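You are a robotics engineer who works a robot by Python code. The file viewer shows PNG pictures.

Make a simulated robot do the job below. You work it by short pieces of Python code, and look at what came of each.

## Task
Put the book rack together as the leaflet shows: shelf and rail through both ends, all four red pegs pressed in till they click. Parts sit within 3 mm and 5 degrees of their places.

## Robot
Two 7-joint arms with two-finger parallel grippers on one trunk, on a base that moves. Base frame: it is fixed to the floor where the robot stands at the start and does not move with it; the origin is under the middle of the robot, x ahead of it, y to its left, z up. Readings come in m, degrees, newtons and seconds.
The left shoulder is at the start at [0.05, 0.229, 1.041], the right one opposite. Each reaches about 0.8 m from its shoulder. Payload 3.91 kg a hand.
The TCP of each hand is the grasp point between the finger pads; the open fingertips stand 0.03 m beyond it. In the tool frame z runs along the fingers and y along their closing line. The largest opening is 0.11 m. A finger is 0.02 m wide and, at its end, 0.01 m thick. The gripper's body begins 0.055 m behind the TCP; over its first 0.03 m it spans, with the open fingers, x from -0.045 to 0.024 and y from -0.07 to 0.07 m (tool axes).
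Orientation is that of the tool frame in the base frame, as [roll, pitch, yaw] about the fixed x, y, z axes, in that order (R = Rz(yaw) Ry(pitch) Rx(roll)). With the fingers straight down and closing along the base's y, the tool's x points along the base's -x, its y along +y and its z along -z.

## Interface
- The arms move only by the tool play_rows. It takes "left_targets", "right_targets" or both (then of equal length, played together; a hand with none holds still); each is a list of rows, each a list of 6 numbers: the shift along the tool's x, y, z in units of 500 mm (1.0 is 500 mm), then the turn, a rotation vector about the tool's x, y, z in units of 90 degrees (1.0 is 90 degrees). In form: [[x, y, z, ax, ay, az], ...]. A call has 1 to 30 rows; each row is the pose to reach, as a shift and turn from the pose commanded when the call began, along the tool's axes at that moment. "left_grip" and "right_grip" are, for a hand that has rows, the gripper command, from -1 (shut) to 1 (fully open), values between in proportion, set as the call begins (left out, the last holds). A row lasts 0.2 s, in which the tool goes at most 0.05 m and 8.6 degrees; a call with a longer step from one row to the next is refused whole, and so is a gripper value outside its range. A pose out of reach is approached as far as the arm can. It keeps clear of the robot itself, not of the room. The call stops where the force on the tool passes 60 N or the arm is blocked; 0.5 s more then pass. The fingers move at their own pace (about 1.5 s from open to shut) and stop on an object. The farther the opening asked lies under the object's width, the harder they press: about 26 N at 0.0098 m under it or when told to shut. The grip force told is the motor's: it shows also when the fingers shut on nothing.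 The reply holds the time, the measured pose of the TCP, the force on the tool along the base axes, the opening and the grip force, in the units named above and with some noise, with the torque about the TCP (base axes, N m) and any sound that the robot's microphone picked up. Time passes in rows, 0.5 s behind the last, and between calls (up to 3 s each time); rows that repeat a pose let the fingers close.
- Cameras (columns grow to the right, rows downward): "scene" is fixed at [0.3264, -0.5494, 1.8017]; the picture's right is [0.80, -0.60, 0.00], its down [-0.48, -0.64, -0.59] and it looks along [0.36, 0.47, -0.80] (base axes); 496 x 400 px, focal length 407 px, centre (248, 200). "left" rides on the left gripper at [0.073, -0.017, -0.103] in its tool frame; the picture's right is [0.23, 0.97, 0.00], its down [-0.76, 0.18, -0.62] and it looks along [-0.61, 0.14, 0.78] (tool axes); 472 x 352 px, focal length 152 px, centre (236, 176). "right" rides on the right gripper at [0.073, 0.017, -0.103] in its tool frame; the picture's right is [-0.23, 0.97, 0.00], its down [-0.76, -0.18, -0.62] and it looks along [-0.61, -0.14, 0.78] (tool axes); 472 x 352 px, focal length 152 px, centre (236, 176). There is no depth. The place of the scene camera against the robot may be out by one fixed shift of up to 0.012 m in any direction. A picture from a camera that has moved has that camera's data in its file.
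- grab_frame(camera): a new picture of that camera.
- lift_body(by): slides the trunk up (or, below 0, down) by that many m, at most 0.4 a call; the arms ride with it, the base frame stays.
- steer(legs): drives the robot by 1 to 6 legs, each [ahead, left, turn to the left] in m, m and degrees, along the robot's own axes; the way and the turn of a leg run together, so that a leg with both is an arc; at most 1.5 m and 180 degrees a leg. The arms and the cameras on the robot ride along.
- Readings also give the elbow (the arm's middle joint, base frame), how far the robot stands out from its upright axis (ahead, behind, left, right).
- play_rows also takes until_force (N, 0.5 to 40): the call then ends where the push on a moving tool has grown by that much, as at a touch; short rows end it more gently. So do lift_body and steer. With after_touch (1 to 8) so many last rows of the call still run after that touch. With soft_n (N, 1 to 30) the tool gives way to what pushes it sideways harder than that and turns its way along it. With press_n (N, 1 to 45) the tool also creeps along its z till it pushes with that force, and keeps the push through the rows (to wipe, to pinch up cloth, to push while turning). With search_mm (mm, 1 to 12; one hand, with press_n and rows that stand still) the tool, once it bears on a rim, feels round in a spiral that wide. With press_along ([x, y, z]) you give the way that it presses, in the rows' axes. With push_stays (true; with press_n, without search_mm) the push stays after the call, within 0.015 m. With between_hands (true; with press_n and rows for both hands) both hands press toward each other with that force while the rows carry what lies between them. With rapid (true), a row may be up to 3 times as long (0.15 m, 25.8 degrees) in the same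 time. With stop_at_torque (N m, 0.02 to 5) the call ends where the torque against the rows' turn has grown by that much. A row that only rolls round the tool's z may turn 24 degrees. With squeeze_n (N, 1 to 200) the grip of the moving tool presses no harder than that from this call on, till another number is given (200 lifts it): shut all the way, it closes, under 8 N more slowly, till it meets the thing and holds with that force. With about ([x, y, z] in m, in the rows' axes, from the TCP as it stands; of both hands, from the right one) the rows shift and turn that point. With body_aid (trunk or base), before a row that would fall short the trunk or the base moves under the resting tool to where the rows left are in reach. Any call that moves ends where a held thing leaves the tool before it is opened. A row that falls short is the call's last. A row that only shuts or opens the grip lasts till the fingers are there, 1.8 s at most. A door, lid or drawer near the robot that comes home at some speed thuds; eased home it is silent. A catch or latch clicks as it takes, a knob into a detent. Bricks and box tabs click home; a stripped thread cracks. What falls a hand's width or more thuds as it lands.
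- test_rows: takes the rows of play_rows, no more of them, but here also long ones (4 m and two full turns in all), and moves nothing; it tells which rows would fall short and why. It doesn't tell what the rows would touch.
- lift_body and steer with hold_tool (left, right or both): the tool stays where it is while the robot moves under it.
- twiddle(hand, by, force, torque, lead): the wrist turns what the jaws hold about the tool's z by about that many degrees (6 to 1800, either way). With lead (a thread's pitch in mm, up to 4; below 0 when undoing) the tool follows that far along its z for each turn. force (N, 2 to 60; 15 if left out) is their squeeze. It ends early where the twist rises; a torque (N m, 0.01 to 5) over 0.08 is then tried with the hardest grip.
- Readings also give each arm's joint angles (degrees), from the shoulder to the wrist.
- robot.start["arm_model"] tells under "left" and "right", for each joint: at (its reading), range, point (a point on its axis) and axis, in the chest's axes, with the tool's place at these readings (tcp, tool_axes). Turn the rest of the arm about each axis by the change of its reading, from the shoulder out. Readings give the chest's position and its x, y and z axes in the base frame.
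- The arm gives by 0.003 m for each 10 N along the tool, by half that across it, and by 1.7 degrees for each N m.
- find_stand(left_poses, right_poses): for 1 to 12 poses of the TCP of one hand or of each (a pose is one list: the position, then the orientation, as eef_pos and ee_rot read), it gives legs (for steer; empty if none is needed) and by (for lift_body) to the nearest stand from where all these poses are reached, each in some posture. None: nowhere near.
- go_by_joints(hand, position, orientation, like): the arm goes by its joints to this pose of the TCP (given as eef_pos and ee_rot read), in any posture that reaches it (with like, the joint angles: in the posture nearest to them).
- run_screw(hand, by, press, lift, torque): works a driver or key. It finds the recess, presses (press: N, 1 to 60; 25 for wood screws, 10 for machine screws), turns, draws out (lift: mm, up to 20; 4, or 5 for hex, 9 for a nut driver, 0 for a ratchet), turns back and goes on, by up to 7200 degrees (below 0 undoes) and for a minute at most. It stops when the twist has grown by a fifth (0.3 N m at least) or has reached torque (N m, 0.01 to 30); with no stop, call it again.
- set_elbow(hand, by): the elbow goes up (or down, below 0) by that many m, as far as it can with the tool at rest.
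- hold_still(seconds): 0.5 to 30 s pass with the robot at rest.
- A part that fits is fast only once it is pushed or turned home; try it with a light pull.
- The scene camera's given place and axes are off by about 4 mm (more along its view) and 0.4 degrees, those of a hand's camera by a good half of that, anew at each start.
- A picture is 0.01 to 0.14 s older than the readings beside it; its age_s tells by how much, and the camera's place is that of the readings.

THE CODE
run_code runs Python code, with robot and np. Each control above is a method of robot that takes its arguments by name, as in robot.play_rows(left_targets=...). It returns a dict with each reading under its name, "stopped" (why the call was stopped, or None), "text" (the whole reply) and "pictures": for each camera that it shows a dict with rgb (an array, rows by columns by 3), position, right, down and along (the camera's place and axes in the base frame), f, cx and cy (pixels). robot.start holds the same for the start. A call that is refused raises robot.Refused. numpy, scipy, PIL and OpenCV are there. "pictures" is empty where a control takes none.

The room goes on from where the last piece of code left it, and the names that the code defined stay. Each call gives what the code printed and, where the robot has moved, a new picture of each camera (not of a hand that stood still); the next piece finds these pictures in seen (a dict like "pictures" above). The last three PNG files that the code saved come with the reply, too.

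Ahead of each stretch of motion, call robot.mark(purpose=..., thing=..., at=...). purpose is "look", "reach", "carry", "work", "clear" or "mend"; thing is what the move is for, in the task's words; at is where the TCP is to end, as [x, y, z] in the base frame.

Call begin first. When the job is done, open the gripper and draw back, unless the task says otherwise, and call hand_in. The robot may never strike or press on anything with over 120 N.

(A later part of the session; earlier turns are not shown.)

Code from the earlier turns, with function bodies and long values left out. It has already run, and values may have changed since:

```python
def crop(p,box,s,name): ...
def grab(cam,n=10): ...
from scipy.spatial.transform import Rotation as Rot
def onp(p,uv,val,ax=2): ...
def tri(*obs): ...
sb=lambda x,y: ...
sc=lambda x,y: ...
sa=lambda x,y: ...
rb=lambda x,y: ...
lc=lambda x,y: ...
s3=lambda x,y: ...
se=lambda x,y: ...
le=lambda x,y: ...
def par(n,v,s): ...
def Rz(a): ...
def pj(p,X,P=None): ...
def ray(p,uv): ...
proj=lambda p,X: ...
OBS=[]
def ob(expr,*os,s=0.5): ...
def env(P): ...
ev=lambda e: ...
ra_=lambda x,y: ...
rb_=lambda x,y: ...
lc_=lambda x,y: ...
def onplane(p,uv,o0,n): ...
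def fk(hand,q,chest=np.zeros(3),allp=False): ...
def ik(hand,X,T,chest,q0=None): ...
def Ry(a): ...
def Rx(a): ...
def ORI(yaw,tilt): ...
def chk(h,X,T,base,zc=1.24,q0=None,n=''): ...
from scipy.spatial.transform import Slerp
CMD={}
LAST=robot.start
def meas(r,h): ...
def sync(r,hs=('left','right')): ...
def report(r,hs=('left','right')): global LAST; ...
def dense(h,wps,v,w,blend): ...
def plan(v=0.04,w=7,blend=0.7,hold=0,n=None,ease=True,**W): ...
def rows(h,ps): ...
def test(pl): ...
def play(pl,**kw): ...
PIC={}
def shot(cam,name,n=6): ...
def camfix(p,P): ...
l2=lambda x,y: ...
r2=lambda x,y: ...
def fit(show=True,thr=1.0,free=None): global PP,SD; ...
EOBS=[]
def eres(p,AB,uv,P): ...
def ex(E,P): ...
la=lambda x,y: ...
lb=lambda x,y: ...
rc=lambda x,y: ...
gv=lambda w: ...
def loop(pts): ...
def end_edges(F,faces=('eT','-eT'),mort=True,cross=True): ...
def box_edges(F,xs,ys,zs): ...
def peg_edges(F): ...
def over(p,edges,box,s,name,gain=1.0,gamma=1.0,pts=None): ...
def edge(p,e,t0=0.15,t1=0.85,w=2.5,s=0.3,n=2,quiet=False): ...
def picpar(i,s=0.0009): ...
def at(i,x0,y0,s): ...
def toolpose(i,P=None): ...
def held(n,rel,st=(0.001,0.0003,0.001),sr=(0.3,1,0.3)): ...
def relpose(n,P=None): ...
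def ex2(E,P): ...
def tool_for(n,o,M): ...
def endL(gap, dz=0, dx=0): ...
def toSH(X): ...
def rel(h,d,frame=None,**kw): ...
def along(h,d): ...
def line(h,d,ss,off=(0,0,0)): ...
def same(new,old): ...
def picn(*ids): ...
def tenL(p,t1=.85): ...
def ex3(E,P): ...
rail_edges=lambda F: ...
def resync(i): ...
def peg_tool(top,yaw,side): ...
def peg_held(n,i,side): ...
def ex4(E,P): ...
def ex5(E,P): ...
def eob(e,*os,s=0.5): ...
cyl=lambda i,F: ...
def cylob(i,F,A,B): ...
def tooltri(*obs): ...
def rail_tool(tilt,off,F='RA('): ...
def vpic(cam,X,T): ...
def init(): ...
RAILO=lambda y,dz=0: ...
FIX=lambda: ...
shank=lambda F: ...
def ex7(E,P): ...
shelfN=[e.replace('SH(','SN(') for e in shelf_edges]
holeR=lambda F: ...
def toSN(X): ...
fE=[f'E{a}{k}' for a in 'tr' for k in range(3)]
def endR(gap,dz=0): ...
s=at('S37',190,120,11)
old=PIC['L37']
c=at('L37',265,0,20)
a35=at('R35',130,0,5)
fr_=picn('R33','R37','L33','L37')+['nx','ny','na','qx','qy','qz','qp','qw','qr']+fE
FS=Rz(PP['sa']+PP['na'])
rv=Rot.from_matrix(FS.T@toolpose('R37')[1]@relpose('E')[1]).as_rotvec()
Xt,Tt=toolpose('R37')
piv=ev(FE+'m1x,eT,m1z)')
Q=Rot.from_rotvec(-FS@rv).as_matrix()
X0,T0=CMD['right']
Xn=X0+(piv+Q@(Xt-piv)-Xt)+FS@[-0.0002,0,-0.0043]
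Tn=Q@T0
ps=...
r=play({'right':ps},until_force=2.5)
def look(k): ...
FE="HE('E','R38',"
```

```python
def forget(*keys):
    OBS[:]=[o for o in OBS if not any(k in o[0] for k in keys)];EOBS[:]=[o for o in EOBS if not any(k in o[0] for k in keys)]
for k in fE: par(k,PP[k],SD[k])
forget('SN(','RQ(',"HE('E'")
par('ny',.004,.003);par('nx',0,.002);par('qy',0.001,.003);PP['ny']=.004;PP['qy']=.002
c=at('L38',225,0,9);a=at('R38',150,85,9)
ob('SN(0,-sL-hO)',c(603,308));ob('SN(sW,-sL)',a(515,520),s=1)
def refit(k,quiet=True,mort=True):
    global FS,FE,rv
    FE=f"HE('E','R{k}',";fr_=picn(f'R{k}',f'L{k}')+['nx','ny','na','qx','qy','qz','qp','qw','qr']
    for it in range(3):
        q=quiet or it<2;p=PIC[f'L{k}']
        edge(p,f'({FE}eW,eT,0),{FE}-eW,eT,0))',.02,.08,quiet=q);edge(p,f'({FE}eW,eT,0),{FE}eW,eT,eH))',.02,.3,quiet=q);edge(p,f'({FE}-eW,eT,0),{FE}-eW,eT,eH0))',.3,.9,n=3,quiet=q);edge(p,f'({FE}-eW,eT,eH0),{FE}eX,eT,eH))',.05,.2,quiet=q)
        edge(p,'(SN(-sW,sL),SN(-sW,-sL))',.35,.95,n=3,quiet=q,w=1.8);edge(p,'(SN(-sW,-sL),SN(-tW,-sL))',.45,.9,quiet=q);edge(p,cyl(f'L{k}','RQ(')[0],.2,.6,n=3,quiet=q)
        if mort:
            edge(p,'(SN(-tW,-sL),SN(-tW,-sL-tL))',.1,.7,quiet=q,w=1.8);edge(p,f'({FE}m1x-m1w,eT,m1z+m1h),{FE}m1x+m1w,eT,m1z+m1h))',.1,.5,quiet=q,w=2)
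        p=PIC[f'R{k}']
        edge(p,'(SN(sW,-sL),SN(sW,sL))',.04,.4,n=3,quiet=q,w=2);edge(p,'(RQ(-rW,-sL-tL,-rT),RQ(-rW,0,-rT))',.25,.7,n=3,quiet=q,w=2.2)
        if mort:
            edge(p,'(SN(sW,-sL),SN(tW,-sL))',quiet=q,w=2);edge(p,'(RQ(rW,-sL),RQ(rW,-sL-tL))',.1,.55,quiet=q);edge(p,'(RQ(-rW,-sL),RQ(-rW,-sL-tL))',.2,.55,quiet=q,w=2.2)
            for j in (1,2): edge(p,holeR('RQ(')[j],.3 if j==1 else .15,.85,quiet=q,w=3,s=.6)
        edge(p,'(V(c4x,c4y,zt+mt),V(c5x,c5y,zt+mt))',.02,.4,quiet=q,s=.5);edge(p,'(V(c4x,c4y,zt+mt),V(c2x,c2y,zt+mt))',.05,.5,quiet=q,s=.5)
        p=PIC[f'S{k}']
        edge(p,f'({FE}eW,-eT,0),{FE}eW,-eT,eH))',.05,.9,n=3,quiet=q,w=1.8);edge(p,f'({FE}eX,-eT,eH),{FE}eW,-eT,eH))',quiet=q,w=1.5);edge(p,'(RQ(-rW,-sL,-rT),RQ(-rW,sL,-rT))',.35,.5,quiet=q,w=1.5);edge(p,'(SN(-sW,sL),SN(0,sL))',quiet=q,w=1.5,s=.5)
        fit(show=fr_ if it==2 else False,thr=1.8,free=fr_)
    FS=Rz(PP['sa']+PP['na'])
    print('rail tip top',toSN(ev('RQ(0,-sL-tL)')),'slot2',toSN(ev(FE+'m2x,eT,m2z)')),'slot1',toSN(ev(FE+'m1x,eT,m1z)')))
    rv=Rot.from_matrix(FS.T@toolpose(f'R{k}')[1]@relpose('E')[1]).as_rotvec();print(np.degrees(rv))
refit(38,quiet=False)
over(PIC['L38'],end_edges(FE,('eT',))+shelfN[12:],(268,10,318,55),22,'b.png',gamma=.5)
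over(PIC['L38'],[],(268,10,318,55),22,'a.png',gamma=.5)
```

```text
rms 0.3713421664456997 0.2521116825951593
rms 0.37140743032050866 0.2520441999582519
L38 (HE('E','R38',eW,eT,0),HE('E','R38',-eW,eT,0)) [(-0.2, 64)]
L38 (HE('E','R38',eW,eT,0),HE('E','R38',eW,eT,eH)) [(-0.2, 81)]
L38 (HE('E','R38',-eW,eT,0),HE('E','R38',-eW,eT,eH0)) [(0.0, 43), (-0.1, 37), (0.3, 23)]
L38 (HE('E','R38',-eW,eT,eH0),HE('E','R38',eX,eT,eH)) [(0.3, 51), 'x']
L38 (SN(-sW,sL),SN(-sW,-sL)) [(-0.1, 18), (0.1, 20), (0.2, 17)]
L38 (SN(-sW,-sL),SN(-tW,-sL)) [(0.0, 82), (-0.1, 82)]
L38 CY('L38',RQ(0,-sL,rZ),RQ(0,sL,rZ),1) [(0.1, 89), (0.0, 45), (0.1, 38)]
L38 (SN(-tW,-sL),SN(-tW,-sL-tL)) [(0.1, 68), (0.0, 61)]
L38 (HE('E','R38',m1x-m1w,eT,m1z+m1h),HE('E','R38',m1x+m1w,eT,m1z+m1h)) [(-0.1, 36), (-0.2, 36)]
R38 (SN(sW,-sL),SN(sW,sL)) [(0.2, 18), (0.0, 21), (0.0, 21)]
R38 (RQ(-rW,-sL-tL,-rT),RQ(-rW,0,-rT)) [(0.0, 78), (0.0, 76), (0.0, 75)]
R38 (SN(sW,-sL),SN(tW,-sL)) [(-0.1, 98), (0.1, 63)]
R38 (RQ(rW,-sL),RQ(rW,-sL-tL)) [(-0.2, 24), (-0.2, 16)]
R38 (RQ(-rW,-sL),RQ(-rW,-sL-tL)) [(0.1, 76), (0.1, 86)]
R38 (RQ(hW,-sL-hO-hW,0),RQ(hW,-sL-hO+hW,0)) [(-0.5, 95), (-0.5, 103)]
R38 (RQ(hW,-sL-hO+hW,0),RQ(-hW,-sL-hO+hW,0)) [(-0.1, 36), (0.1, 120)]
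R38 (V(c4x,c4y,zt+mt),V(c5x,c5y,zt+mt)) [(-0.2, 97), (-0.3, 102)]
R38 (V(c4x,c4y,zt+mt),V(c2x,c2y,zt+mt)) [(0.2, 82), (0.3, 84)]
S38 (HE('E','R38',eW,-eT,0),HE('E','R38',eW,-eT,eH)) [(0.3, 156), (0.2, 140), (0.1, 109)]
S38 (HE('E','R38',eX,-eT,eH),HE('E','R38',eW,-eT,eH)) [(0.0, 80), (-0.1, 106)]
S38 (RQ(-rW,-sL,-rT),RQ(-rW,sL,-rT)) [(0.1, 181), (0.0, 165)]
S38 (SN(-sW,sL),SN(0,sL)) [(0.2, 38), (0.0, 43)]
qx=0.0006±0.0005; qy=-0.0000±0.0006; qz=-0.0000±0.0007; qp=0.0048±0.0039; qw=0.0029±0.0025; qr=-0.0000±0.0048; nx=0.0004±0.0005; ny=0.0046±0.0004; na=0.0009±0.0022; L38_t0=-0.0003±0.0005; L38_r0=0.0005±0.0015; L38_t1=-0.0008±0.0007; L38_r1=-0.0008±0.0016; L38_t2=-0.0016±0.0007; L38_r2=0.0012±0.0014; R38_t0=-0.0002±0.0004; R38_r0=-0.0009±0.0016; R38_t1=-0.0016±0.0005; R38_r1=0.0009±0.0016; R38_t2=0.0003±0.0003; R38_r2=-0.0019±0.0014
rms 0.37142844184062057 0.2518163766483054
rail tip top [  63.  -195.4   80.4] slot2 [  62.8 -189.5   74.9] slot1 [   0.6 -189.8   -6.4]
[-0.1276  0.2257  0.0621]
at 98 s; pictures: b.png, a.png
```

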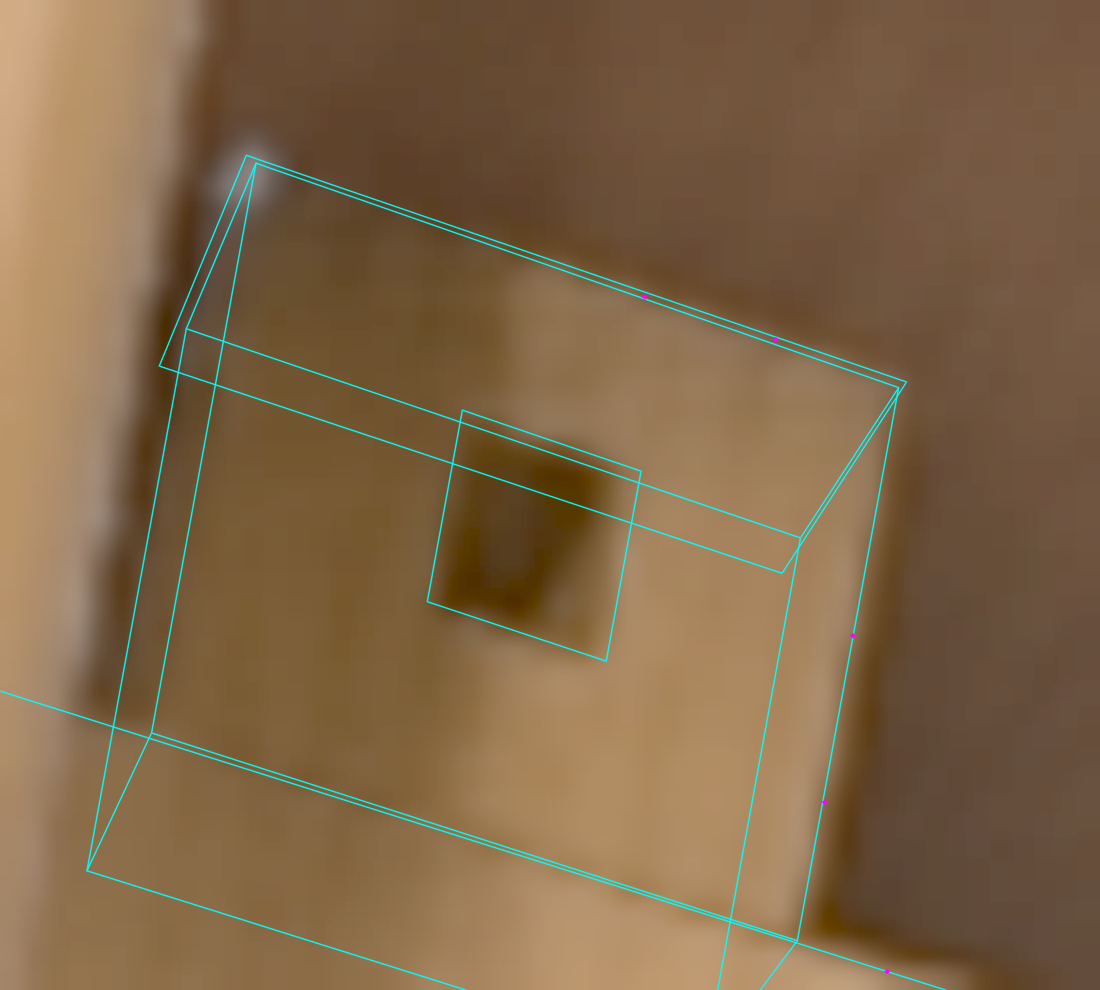

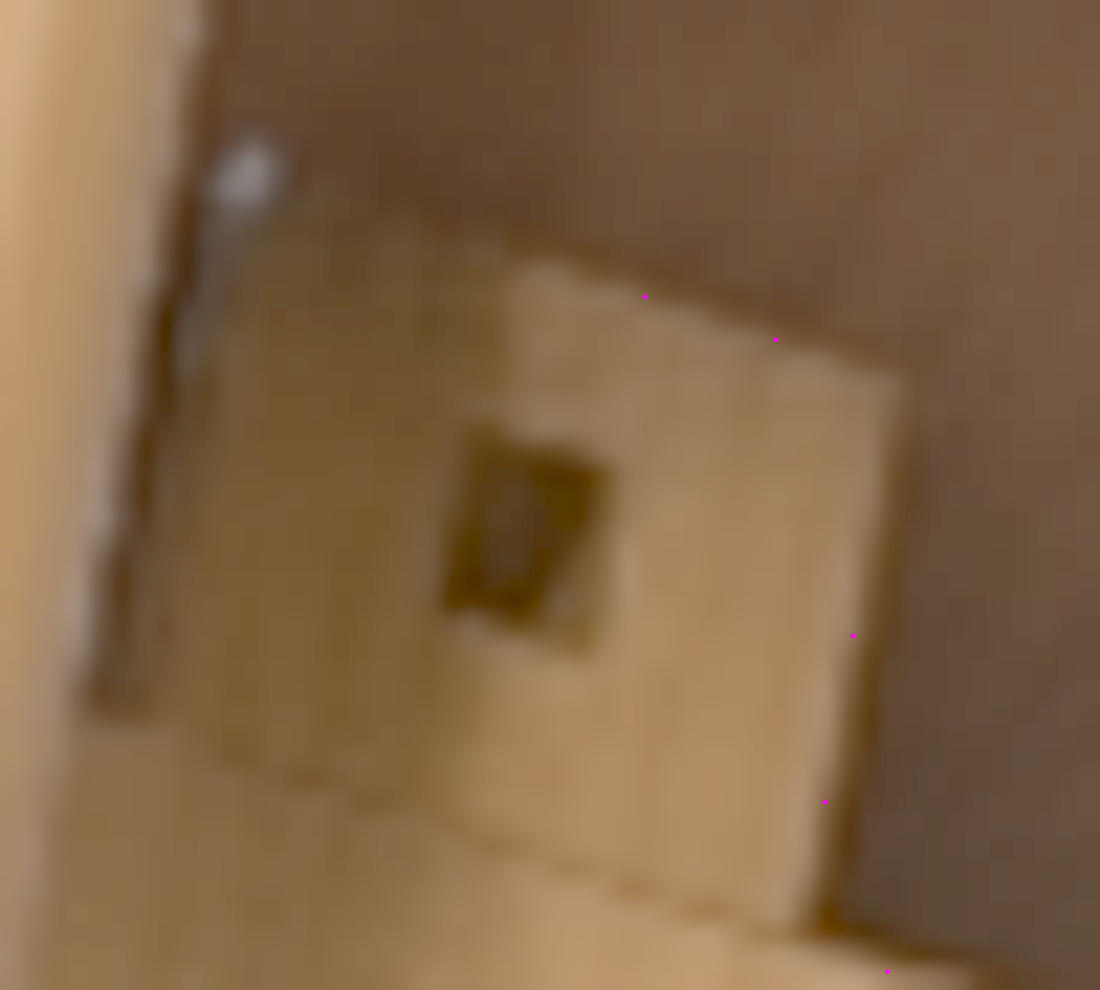

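```python
robot.mark(purpose='mend',thing='second end',at=list(CMD['right'][0]+FS[:,1]*0.006))
r=play(line('right',FS[:,1],[-0.8,0.3,1.5,2.7,4,5.5,5.5],off=FS@[-0.0011,0,-0.0006]),until_force=2.5);report(r,['left'])
look(39);forget('SN(','RQ(',"HE('E'");par('ny',PP['ny'],.003);refit(39)
over(PIC['L39'],end_edges(FE,('eT',))+shelfN,(225,0,355,80),9,'b.png',gamma=.6)
over(PIC['R39'],end_edges(FE,mort=True)+rail_edges('RQ(')+shelfN[:4],(150,85,260,175),9,'a.png',gamma=.7)
```

```text
t 100.1 stopped: stopped in row 6 (right hand): the force on the tool changed by as much as was asked; the commanded pose now lies on the row's line, as far along as the tool got
  right [0.7185 0.0588 1.0016] err mm [-1.  -3.7  0.4] deg [-0.1 -0.  -0.3] F [0.0, 0.1, -4.2] M [-0.03, -0.08, 0.0] w 0.0139 26.0 
    q [115.5, 18.3, -115.8, 100.7, -105.7, 64.5, 89.3] elb [0.5099, -0.2061, 1.2526]
  >> right joints allow a turn about the tool's z of: [90.0, -260.0]
  >> stops so far: 1
  >> stopped in row 6 (right hand): the force on the tool changed by as much as was asked; the commanded pose now lies on the row's line, as far along as the tool got
t 100.1 stopped: stopped in row 6 (right hand): the force on the tool changed by as much as was asked; the commanded pose now lies on the row's line, as far along as the tool got
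  left [0.7706 0.3112 1.0244] err mm [ 1.4  1.  -0.5] deg [ 0.2 -0.   0.1] F [-0.1, -1.2, -0.8] M [0.04, 0.02, -0.05] w 0.0237 26.3 
    q [97.2, 39.2, -95.3, 59.8, -49.0, 80.0, -73.3] elb [0.483, 0.5152, 1.1618]
  >> right joints allow a turn about the tool's z of: [90.0, -260.0]
  >> stops so far: 1
  >> stopped in row 6 (right hand): the force on the tool changed by as much as was asked; the commanded pose now lies on the row's line, as far along as the tool got
rms 0.3715891320188153 0.27068089199764356
rms 0.3715891320188153 0.2705005495519867
qx=0.0003±0.0005; qy=-0.0007±0.0006; qz=0.0001±0.0007; qp=0.0050±0.0038; qw=0.0041±0.0025; qr=-0.0007±0.0049; nx=0.0000±0.0005; ny=0.0044±0.0004; na=-0.0038±0.0026; L39_t0=0.0001±0.0005; L39_r0=0.0000±0.0015; L39_t1=-0.0007±0.0007; L39_r1=0.0005±0.0016; L39_t2=-0.0016±0.0007; L39_r2=-0.0020±0.0015; R39_t0=-0.0007±0.0005; R39_r0=-0.0008±0.0016; R39_t1=-0.0013±0.0005; R39_r1=0.0008±0.0016; R39_t2=-0.0001±0.0003; R39_r2=0.0006±0.0013
rms 0.3715891320188153 0.26958358315061454
rail tip top [  64.3 -195.6   80.4] slot2 [  61.5 -187.    74.4] slot1 [  -0.6 -187.1   -7. ]
[0.0436 0.1161 0.1877]
at 100 s; pictures: scene, b.png, a.png
```

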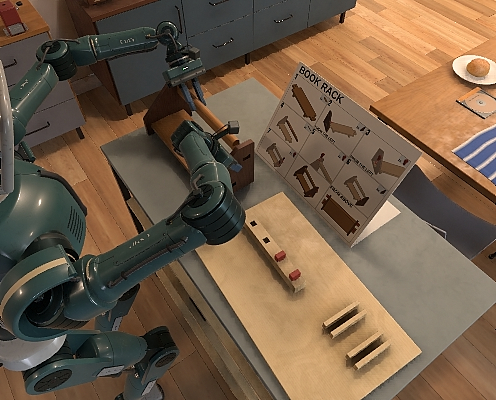

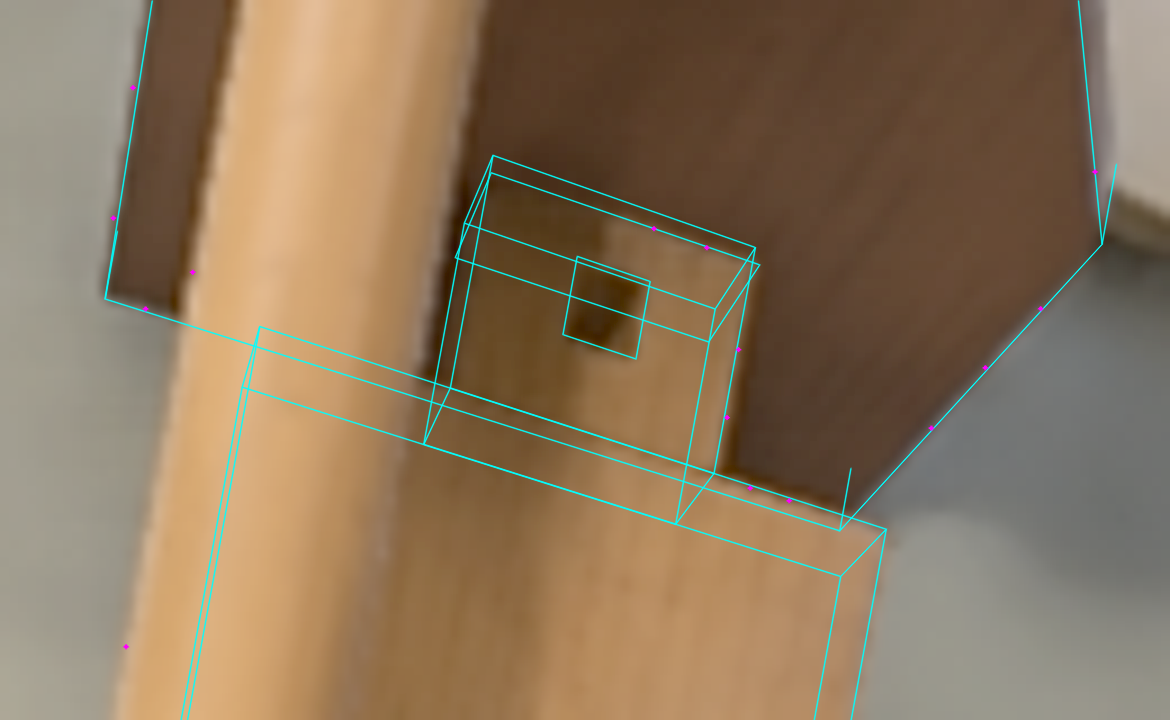

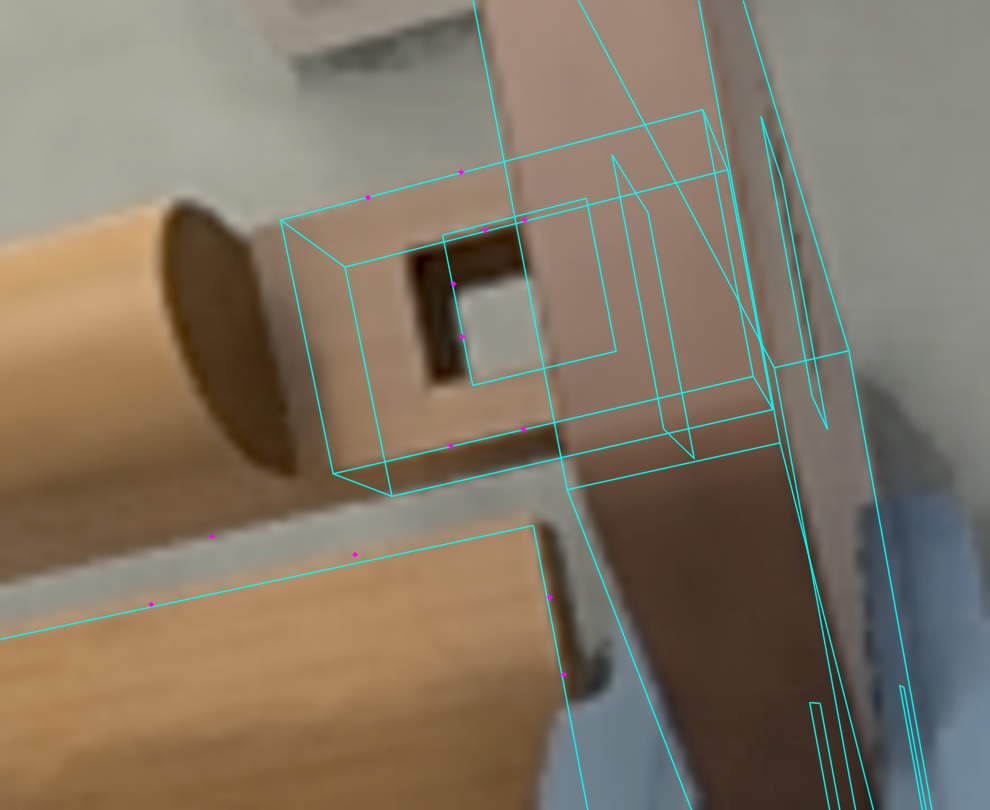

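```python
def shot(cam,name,n=6):
    p=grab(cam,n);p['cam']=cam[0].upper();p['id']=name;PIC[name]=p
    p['tools']={h:meas(LAST,h) for h in ('left','right')}
    if cam!='scene':
        q=PIC[p['cam']+'13'];X0,T0=q['tools'][cam];M=lambda p:np.stack([p['right'],p['down'],p['along']],1)
        u,_,vt=np.linalg.svd(M(p)@M(q).T);Q=u@vt;p['tools'][cam]=(p['position']+Q@(X0-q['position']),Q@T0)
    return p
robot.mark(purpose='carry',thing='second end',at=list(CMD['right'][0]+FS[:,1]*0.037))
r=play(line('right',FS[:,1],[0,1,2.5,4.5,7,10,10,10],off=FS@[0,0,-0.0014]),until_force=5);report(r,['left'])
look(40);forget('SN(','RQ(',"HE('E'");PP['qy']=.002;par('qy',.002,.002);refit(40)
over(PIC['L40'],end_edges(FE,('eT',))+shelfN,(225,0,355,80),8,'b.png',gamma=.6)
over(PIC['R40'],end_edges(FE,mort=True)+rail_edges('RQ(')+shelfN[:4],(150,85,260,175),8,'a.png',gamma=.7)
```

```text
t 101.8 stopped: None
  right [0.719  0.068  1.0007] err mm [ 0.3 -0.8  0.5] deg [-0.2 -0.1 -0.3] F [0.4, -0.9, -0.4] M [-0.06, -0.12, -0.05] w 0.0139 25.8 
    q [115.2, 16.6, -115.4, 99.5, -105.6, 65.1, 89.9] elb [0.512, -0.1993, 1.2524]
  >> right joints allow a turn about the tool's z of: [120.0, -260.0]
  >> stops so far: 1
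t 101.8 stopped: None
  left [0.7704 0.3112 1.0243] err mm [ 1.2  1.  -0.6] deg [ 0.3 -0.1  0. ] F [-0.4, 0.3, -0.3] M [0.02, 0.03, -0.07] w 0.0237 25.8 
    q [97.2, 39.2, -95.3, 59.8, -49.0, 80.0, -73.3] elb [0.483, 0.5152, 1.1618]
  >> right joints allow a turn about the tool's z of: [120.0, -260.0]
  >> stops so far: 1
  eres R40 (SN(sW,-sL),SN(tW,-sL)) [ 0.  -2.4]
rms 0.3715891320188153 0.28477431812798143
  eres L40 (HE('E','R40',-eW,eT,eH0),HE('E','R40',eX,eT,eH)) [1.7]
rms 0.3715891320188153 0.2720074236864184
qx=0.0005±0.0005; qy=0.0032±0.0006; qz=-0.0000±0.0007; qp=0.0044±0.0039; qw=0.0017±0.0025; qr=0.0000±0.0048; nx=0.0002±0.0005; ny=0.0046±0.0005; na=-0.0017±0.0023; L40_t0=-0.0002±0.0005; L40_r0=0.0006±0.0015; L40_t1=-0.0006±0.0006; L40_r1=-0.0011±0.0016; L40_t2=-0.0015±0.0006; L40_r2=0.0006±0.0013; R40_t0=-0.0001±0.0005; R40_r0=0.0002±0.0016; R40_t1=-0.0024±0.0005; R40_r1=0.0015±0.0017; R40_t2=0.0008±0.0004; R40_r2=0.0000±0.0013
  eres L40 (HE('E','R40',-eW,eT,eH0),HE('E','R40',eX,eT,eH)) [1.7]
rms 0.3715891320188153 0.2717051482070655
rail tip top [  63.2 -192.1   80.5] slot2 [  62.3 -177.1   75.3] slot1 [   0.3 -177.1   -6.3]
[-0.0222  0.0322 -0.0289]
at 102 s; pictures: scene, right, b.png, a.png
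```

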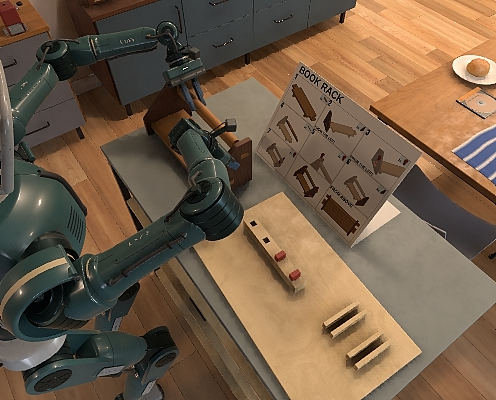

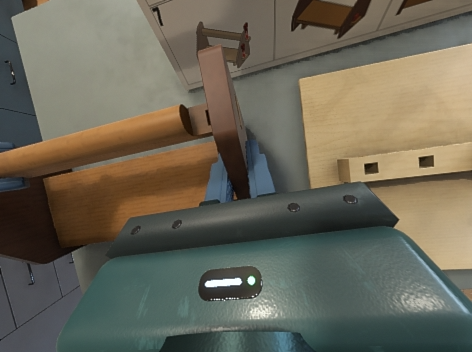

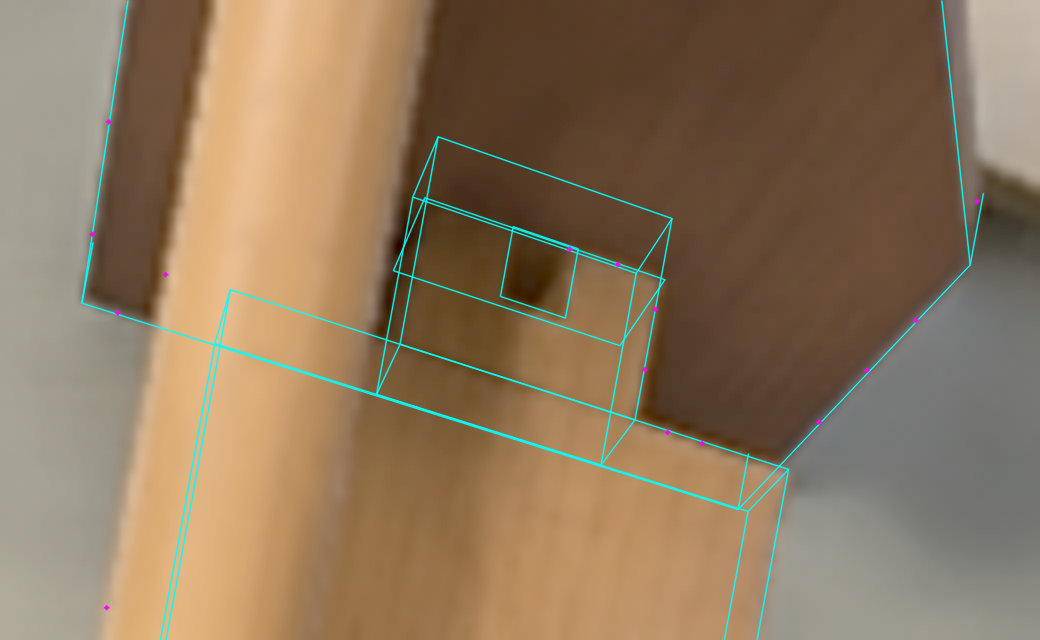

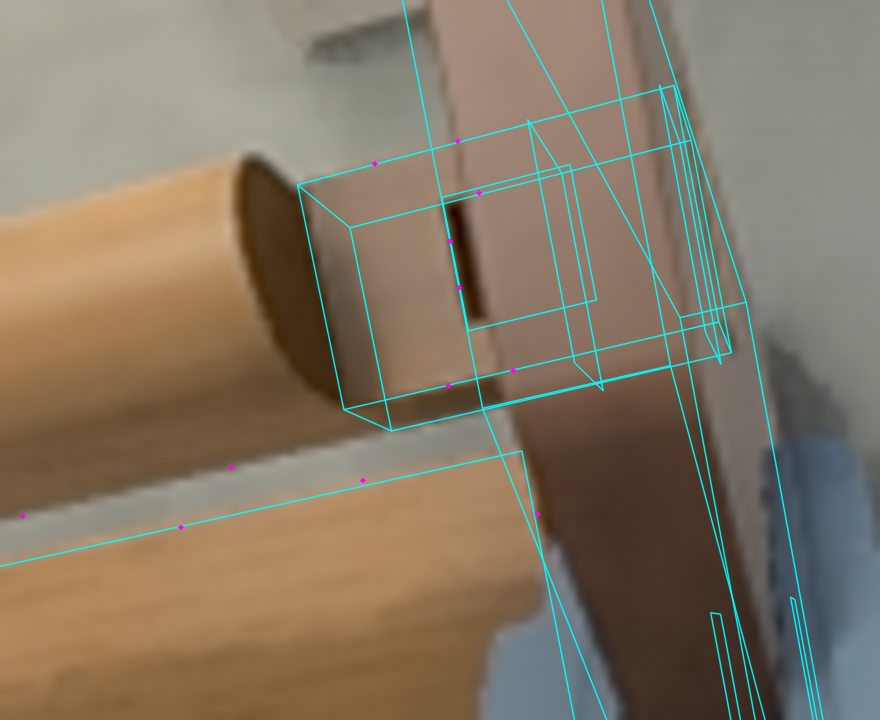

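```python
r=play(line('right',FS[:,1],[3,8,13,18,22,25,26.8,28,29,29.6,29.6,29.6],off=FS@[0,0,0.0002]),until_force=4);report(r,['left'])
look(41);forget('SN(','RQ(',"HE('E'");FE="HE('E','R41',"
for k in ('t0','t1','t2'): PP['R41_'+k]=PP['R40_'+k];PP['L41_'+k]=PP['L40_'+k]
over(PIC['L41'],end_edges(FE,('eT',))+shelfN[:4],(225,0,375,100),8,'b.png',gamma=.6)
over(PIC['R41'],rail_edges('RQ(')+shelfN,(180,85,300,205),9,'a.png',gamma=.7)
```

```text
t 104.4 stopped: stopped in row 10 (right hand): the force on the tool changed by as much as was asked; the commanded pose now lies on the row's line, as far along as the tool got
  right [0.7204 0.0957 1.0018] err mm [ 1.  -2.7  1.4] deg [-0.2 -0.2 -0.4] F [-0.6, -0.8, -0.1] M [-0.07, -0.08, 0.0] w 0.0139 26.2 
    q [114.1, 12.0, -114.0, 95.8, -104.8, 66.4, 90.8] elb [0.5187, -0.1749, 1.2501]
  >> right joints allow a turn about the tool's z of: [120.0, -260.0]
  >> stops so far: 1
  >> stopped in row 10 (right hand): the force on the tool changed by as much as was asked; the commanded pose now lies on the row's line, as far along as the tool got
t 104.4 stopped: stopped in row 10 (right hand): the force on the tool changed by as much as was asked; the commanded pose now lies on the row's line, as far along as the tool got
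  left [0.7696 0.3131 1.0248] err mm [ 0.4  2.9 -0.1] deg [ 0.3 -0.1  0. ] F [0.8, 0.5, 0.0] M [0.08, 0.0, -0.03] w 0.0237 25.6 
    q [97.2, 39.3, -95.3, 59.8, -49.0, 80.1, -73.4] elb [0.483, 0.5152, 1.1618]
  >> right joints allow a turn about the tool's z of: [120.0, -260.0]
  >> stops so far: 1
  >> stopped in row 10 (right hand): the force on the tool changed by as much as was asked; the commanded pose now lies on the row's line, as far along as the tool got
at 104 s; pictures: scene, right, b.png, a.png
```

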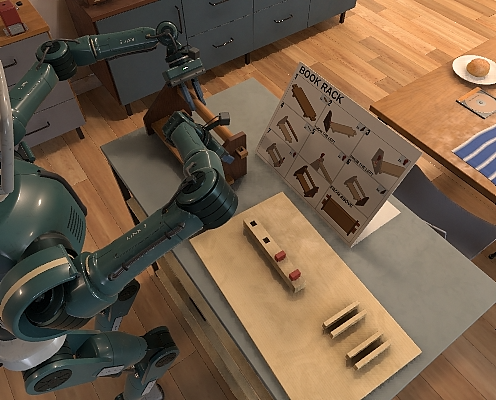

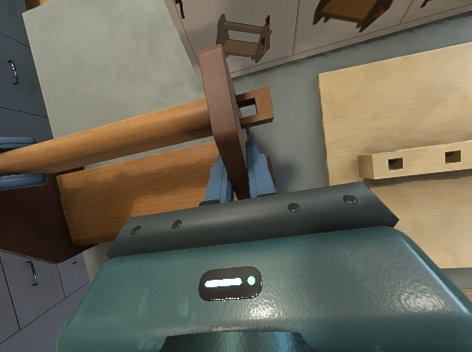

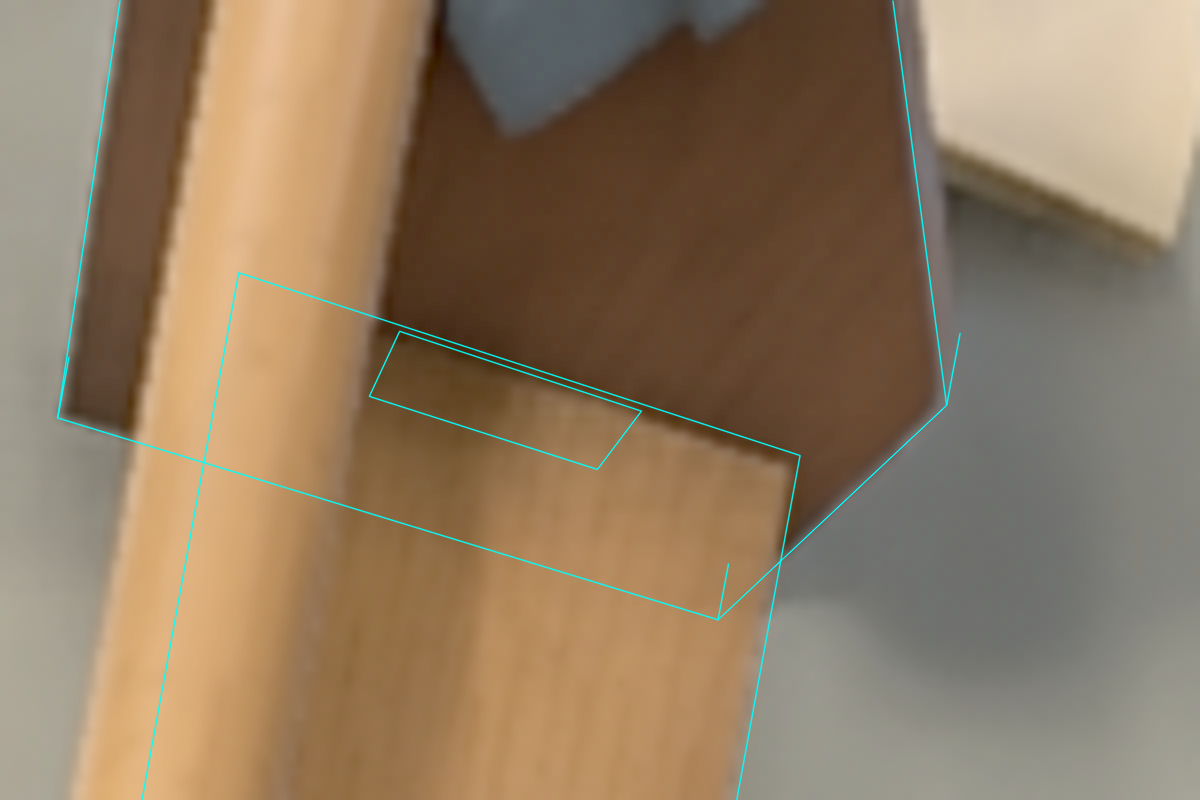

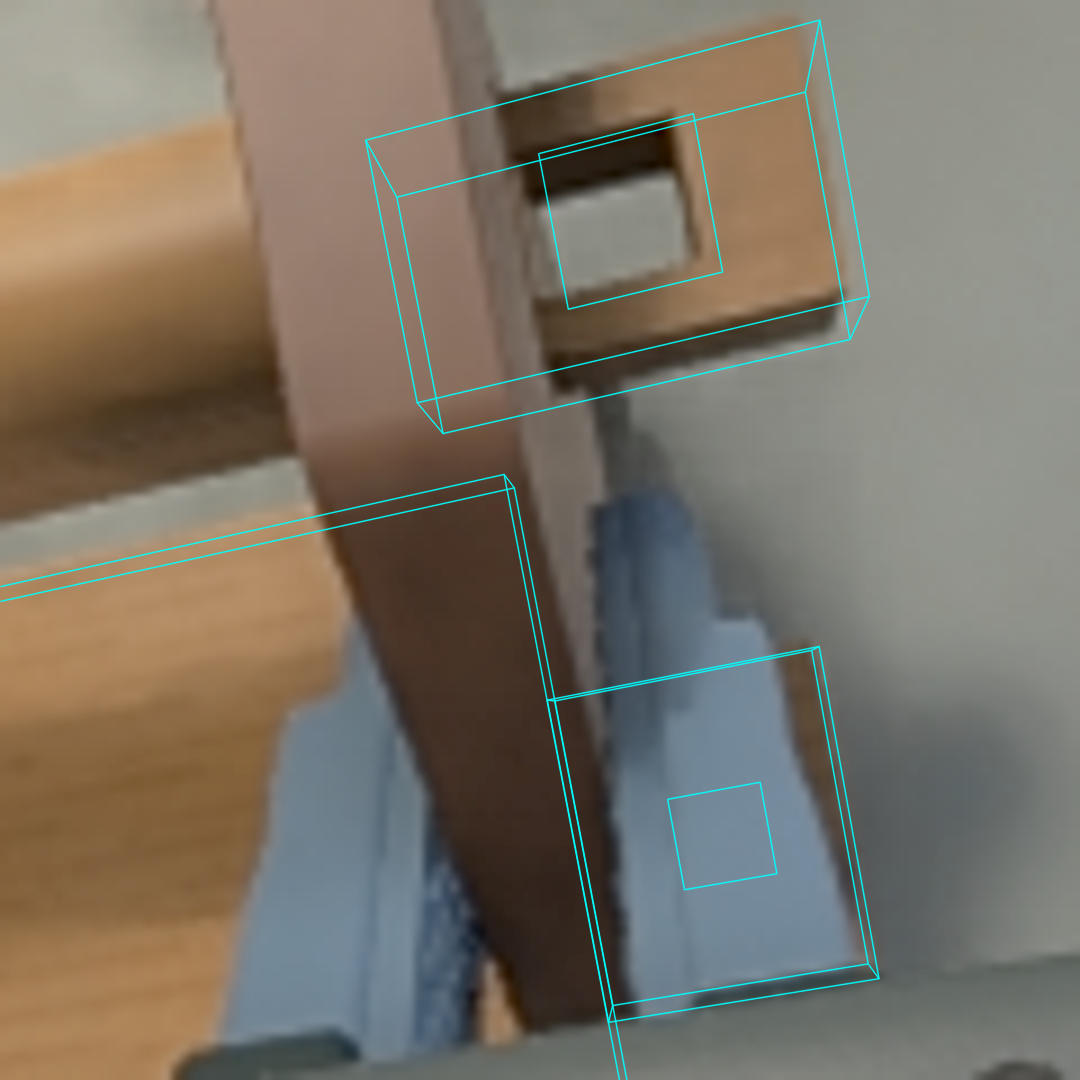

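```python
robot.mark(purpose='clear',thing='second end',at=list(CMD['right'][0]-CMD['right'][1][:,2]*0.08))
r=play({'right':[CMD['right']]},right_grip=gv(0.042))
CMD['right']=(0.5*(CMD['right'][0]+meas(r,'right')[0]),Slerp([0,1],Rot.from_matrix([CMD['right'][1],meas(r,'right')[1]]))(.8).as_matrix())
XP,TP=peg_tool(ev('PG(3)'),PP['pa'],-1);X0,T0=CMD['right']
pl=plan(right=[(X0-T0[:,2]*0.08,T0),(X0+[-0.055,-0.04,0.095],ORI(-172,-34)),(XP+[0,0,0.06],ORI(-98,-30)),(XP+[0,-0.001,0.026],TP)],blend=0.4,w=7.5)
for a,_ in pl['right'][:6]: print(a)
t=test({'right':pl['right']+[(XP,TP)]})
if 'every row' in t['text']:
    robot.mark(purpose='reach',thing='third red peg',at=list(XP))
    r=play(pl);report(r,['left']);look(42)
    over(PIC['R42'],sum([peg_edges(f'PG({i},') for i in (3,4)],[]),(190,110,300,210),9,'a.png',gamma=.8)
    crop(PIC['S42'],(130,60,270,210),8,'b.png')
```

```text
t 105.2 stopped: None
  right [0.7206 0.0956 1.002 ] err mm [ 0.2 -0.1  0.2] deg [ 0.   0.2 -0.1] F [-0.3, 0.0, 0.4] M [0.01, -0.01, 0.01] w 0.0418 0.0 
    q [114.0, 12.4, -113.8, 95.8, -104.5, 66.0, 89.9] elb [0.5183, -0.1738, 1.249]
  >> right joints allow a turn about the tool's z of: [120.0, -260.0]
  >> stops so far: 1
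[0.7086 0.0958 1.019 ]
[0.6872 0.0954 1.0498]
[0.6722 0.082  1.0766]
[0.6665 0.0536 1.0923]
[0.6663 0.0266 1.0878]
[ 0.6671 -0.0001  1.0796]
rows [17] every row is in reach
t 108.7 stopped: None
  right [ 0.6738 -0.2241  0.9746] err mm [ 0.5 -0.4 -1.8] deg [ 0.1 -0.4  0.2] F [0.1, -0.4, -0.4] M [0.01, 0.03, -0.03] w 0.0418 0.1 
    q [100.8, 66.4, -103.1, 86.7, -57.5, 75.2, -70.3] elb [0.374, -0.4011, 1.152]
  >> right joints allow a turn about the tool's z of: [250.0, -100.0]
  >> stops so far: 1
t 108.7 stopped: None
  left [0.7696 0.313  1.0248] err mm [ 0.4  2.8 -0.1] deg [ 0.3 -0.1  0. ] F [-0.3, 0.5, 0.9] M [0.05, 0.03, -0.1] w 0.0237 26.0 
    q [97.2, 39.3, -95.3, 59.8, -49.0, 80.1, -73.3] elb [0.483, 0.5152, 1.1618]
  >> right joints allow a turn about the tool's z of: [250.0, -100.0]
  >> stops so far: 1
at 109 s; pictures: scene, right, a.png, b.png
```

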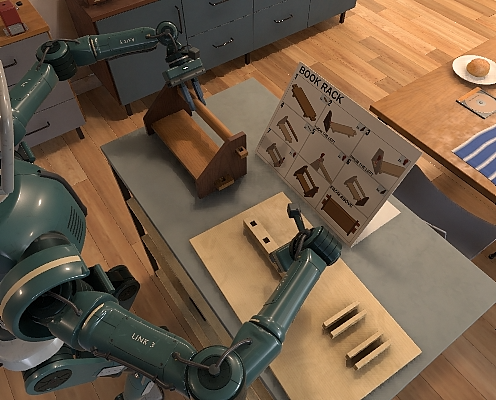

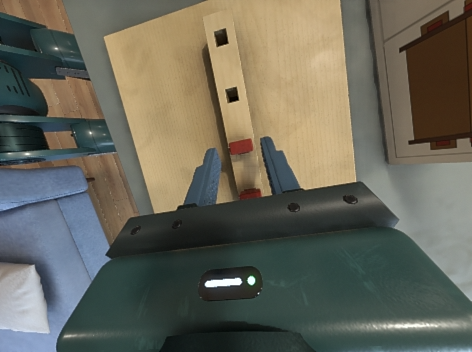

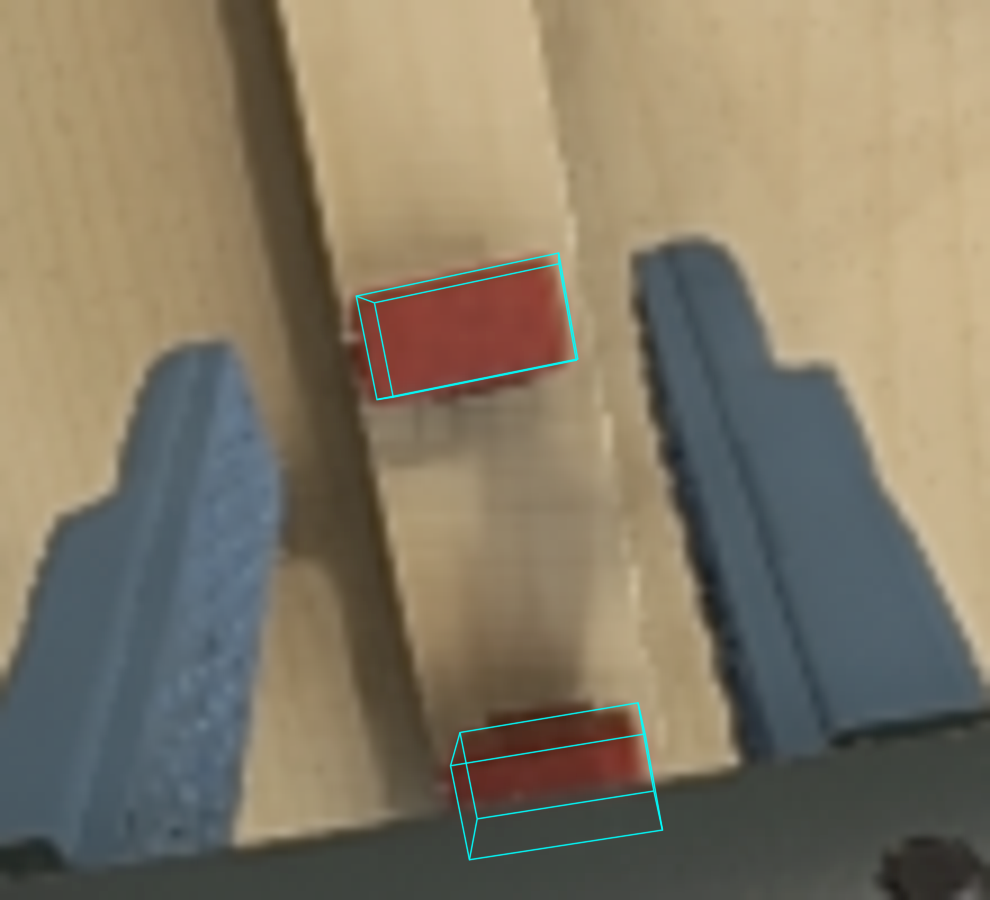

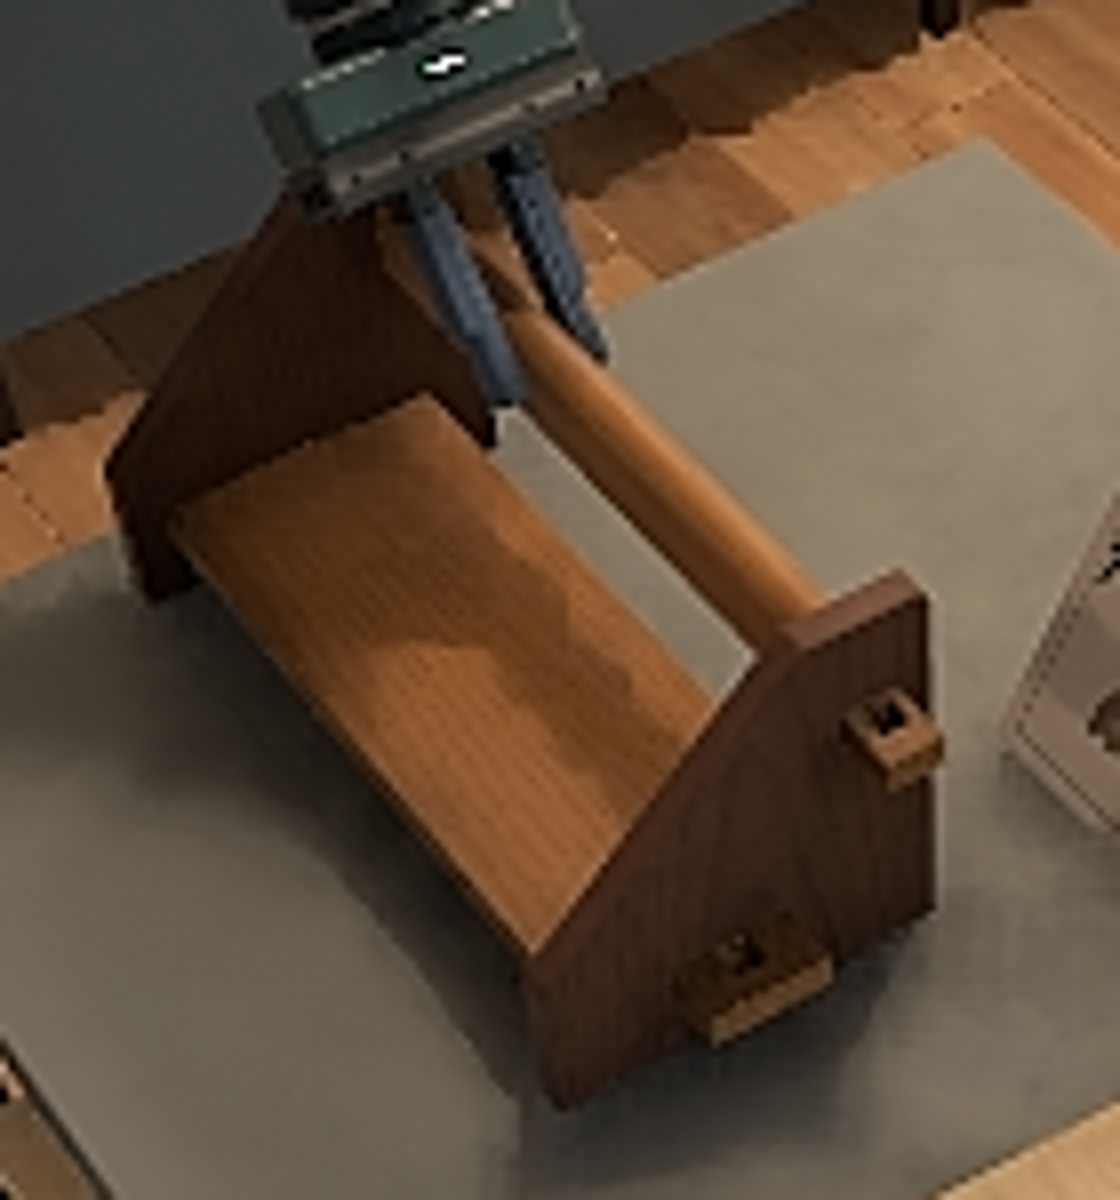

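```python
def shot(cam,name,n=6):
    p=grab(cam,n);p['cam']=cam[0].upper();p['id']=name;PIC[name]=p
    p['tools']={h:meas(LAST,h) for h in ('left','right')}
    if cam!='scene':
        off,Mc=CAMREL[cam];u,_,vt=np.linalg.svd(np.stack([p['right'],p['down'],p['along']],1)@Mc.T);T=u@vt;p['tools'][cam]=(p['position']-T@off,T)
    return p
CAMREL={}
for cam,ids in dict(left=['L2','L3','L7','L14','L17','L22','L24'],right=['R2','R3','R7','R22','R24','R34','R37']).items():
    offs=np.array([PIC[i]['tools'][cam][1].T@(PIC[i]['position']-PIC[i]['tools'][cam][0]) for i in ids+[ids[0][0]+'13']]);print(offs.round(4))
    CAMREL[cam]=(np.median(offs,0),np.median([PIC[i]['tools'][cam][1].T@np.stack([PIC[i][k] for k in ('right','down','along')],1) for i in ids],0))
shot('right','R42')
def pegfix(i,k):
    for it in range(2):
        for e in peg_edges(f'PG({k},')[:4]: edge(PIC[i],e,w=2.2,quiet=True)
        edge(PIC[i],'(V(c4x,c4y,zt+mt),V(c5x,c5y,zt+mt))',.05,.4,quiet=True,s=.4);edge(PIC[i],'(V(c2x,c2y,zt+mt),V(c3x,c3y,zt+mt))',.1,.5,quiet=True,s=.4);edge(PIC[i],'(V(c2x,c2y,zt+mt),V(c4x,c4y,zt+mt))',.03,.3,quiet=True,s=.4)
        fit(show=picn(i) if it else False,thr=2.5,free=picn(i))
    resync(i)
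pegfix('R42',3)
r=play(plan(right=[(XP+[0.001,0.0003,0],TP)],v=0.012),right_grip=gv(0.034))
r=play({'right':[CMD['right']]},right_grip=-1)
shot('right','R43');picpar('R43');init()
if abs(r['right_width']-0.0248)<0.001:
    robot.mark(purpose='carry',thing='third red peg',at=list(peg_tool(ev('SN(0,-sL-hO,0.0165)'),PP['sa'],-1)[0]))
    r=play(rel('right',[0,0,0.04],v=0.018));shot('right','R44');picpar('R44');init()
    crop(np.concatenate([PIC[k]['rgb'][120:185,205:280] for k in ('R43','R44')],1),(0,0,150,65),9,'b.png')
```

```text
[[ 0.0742 -0.0173 -0.1036]
 [ 0.0735 -0.0157 -0.1024]
 [ 0.0719 -0.0176 -0.1036]
 [ 0.0732 -0.0159 -0.1028]
 [ 0.0719 -0.0167 -0.1042]
 [ 0.0716 -0.0166 -0.1036]
 [ 0.0728 -0.0164 -0.1027]
 [ 0.0727 -0.0165 -0.103 ]]
[[ 0.0742  0.0179 -0.1047]
 [ 0.073   0.0181 -0.1022]
 [ 0.0725  0.0164 -0.103 ]
 [ 0.0734  0.0165 -0.101 ]
 [ 0.074   0.0171 -0.1018]
 [ 0.0729  0.0167 -0.1038]
 [ 0.0738  0.0174 -0.105 ]
 [ 0.0724  0.0184 -0.103 ]]
rms 0.3715891320188153 0.2777597034737042
R42_t0=0.0006±0.0003; R42_r0=-0.0003±0.0014; R42_t1=0.0006±0.0004; R42_r1=-0.0010±0.0014; R42_t2=-0.0009±0.0004; R42_r2=0.0001±0.0016
rms 0.3715891320188153 0.28996485516160325
resync right [-0.8  0.3 -2.8] [ 0.1  -0.54  0.07]
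t 109.5 stopped: None
  right [ 0.6746 -0.2238  0.9526] err mm [ 0.3 -1.4  2.2] deg [-0.4 -0.1 -0. ] F [-0.4, 0.5, -0.1] M [0.02, -0.01, 0.0] w 0.0337 0.0 
    q [99.9, 65.5, -106.1, 86.2, -57.2, 72.2, -71.8] elb [0.3795, -0.3989, 1.1515]
  >> right joints allow a turn about the tool's z of: [250.0, -100.0]
  >> stops so far: 1
t 110.1 stopped: None
  right [ 0.6745 -0.2242  0.9523] err mm [ 0.2 -1.8  1.9] deg [-0.1  0.4  0.1] F [-1.2, -0.4, -0.1] M [-0.02, -0.01, 0.04] w 0.0251 26.1 
    q [99.7, 65.4, -106.0, 85.8, -56.7, 72.5, -72.0] elb [0.3818, -0.3992, 1.1514]
  >> right joints allow a turn about the tool's z of: [250.0, -100.0]
  >> stops so far: 1
t 111.3 stopped: None
  right [ 0.6739 -0.2216  0.9925] err mm [-0.4  0.8  2.1] deg [ 0.   0.3 -0. ] F [-0.5, -0.6, -0.3] M [0.0, -0.01, -0.01] w 0.0251 26.0 
    q [103.3, 65.4, -103.7, 85.6, -56.5, 77.6, -69.2] elb [0.3769, -0.3999, 1.1604]
  >> right joints allow a turn about the tool's z of: [250.0, -100.0]
  >> stops so far: 1
at 111 s; pictures: scene, right, b.png
```

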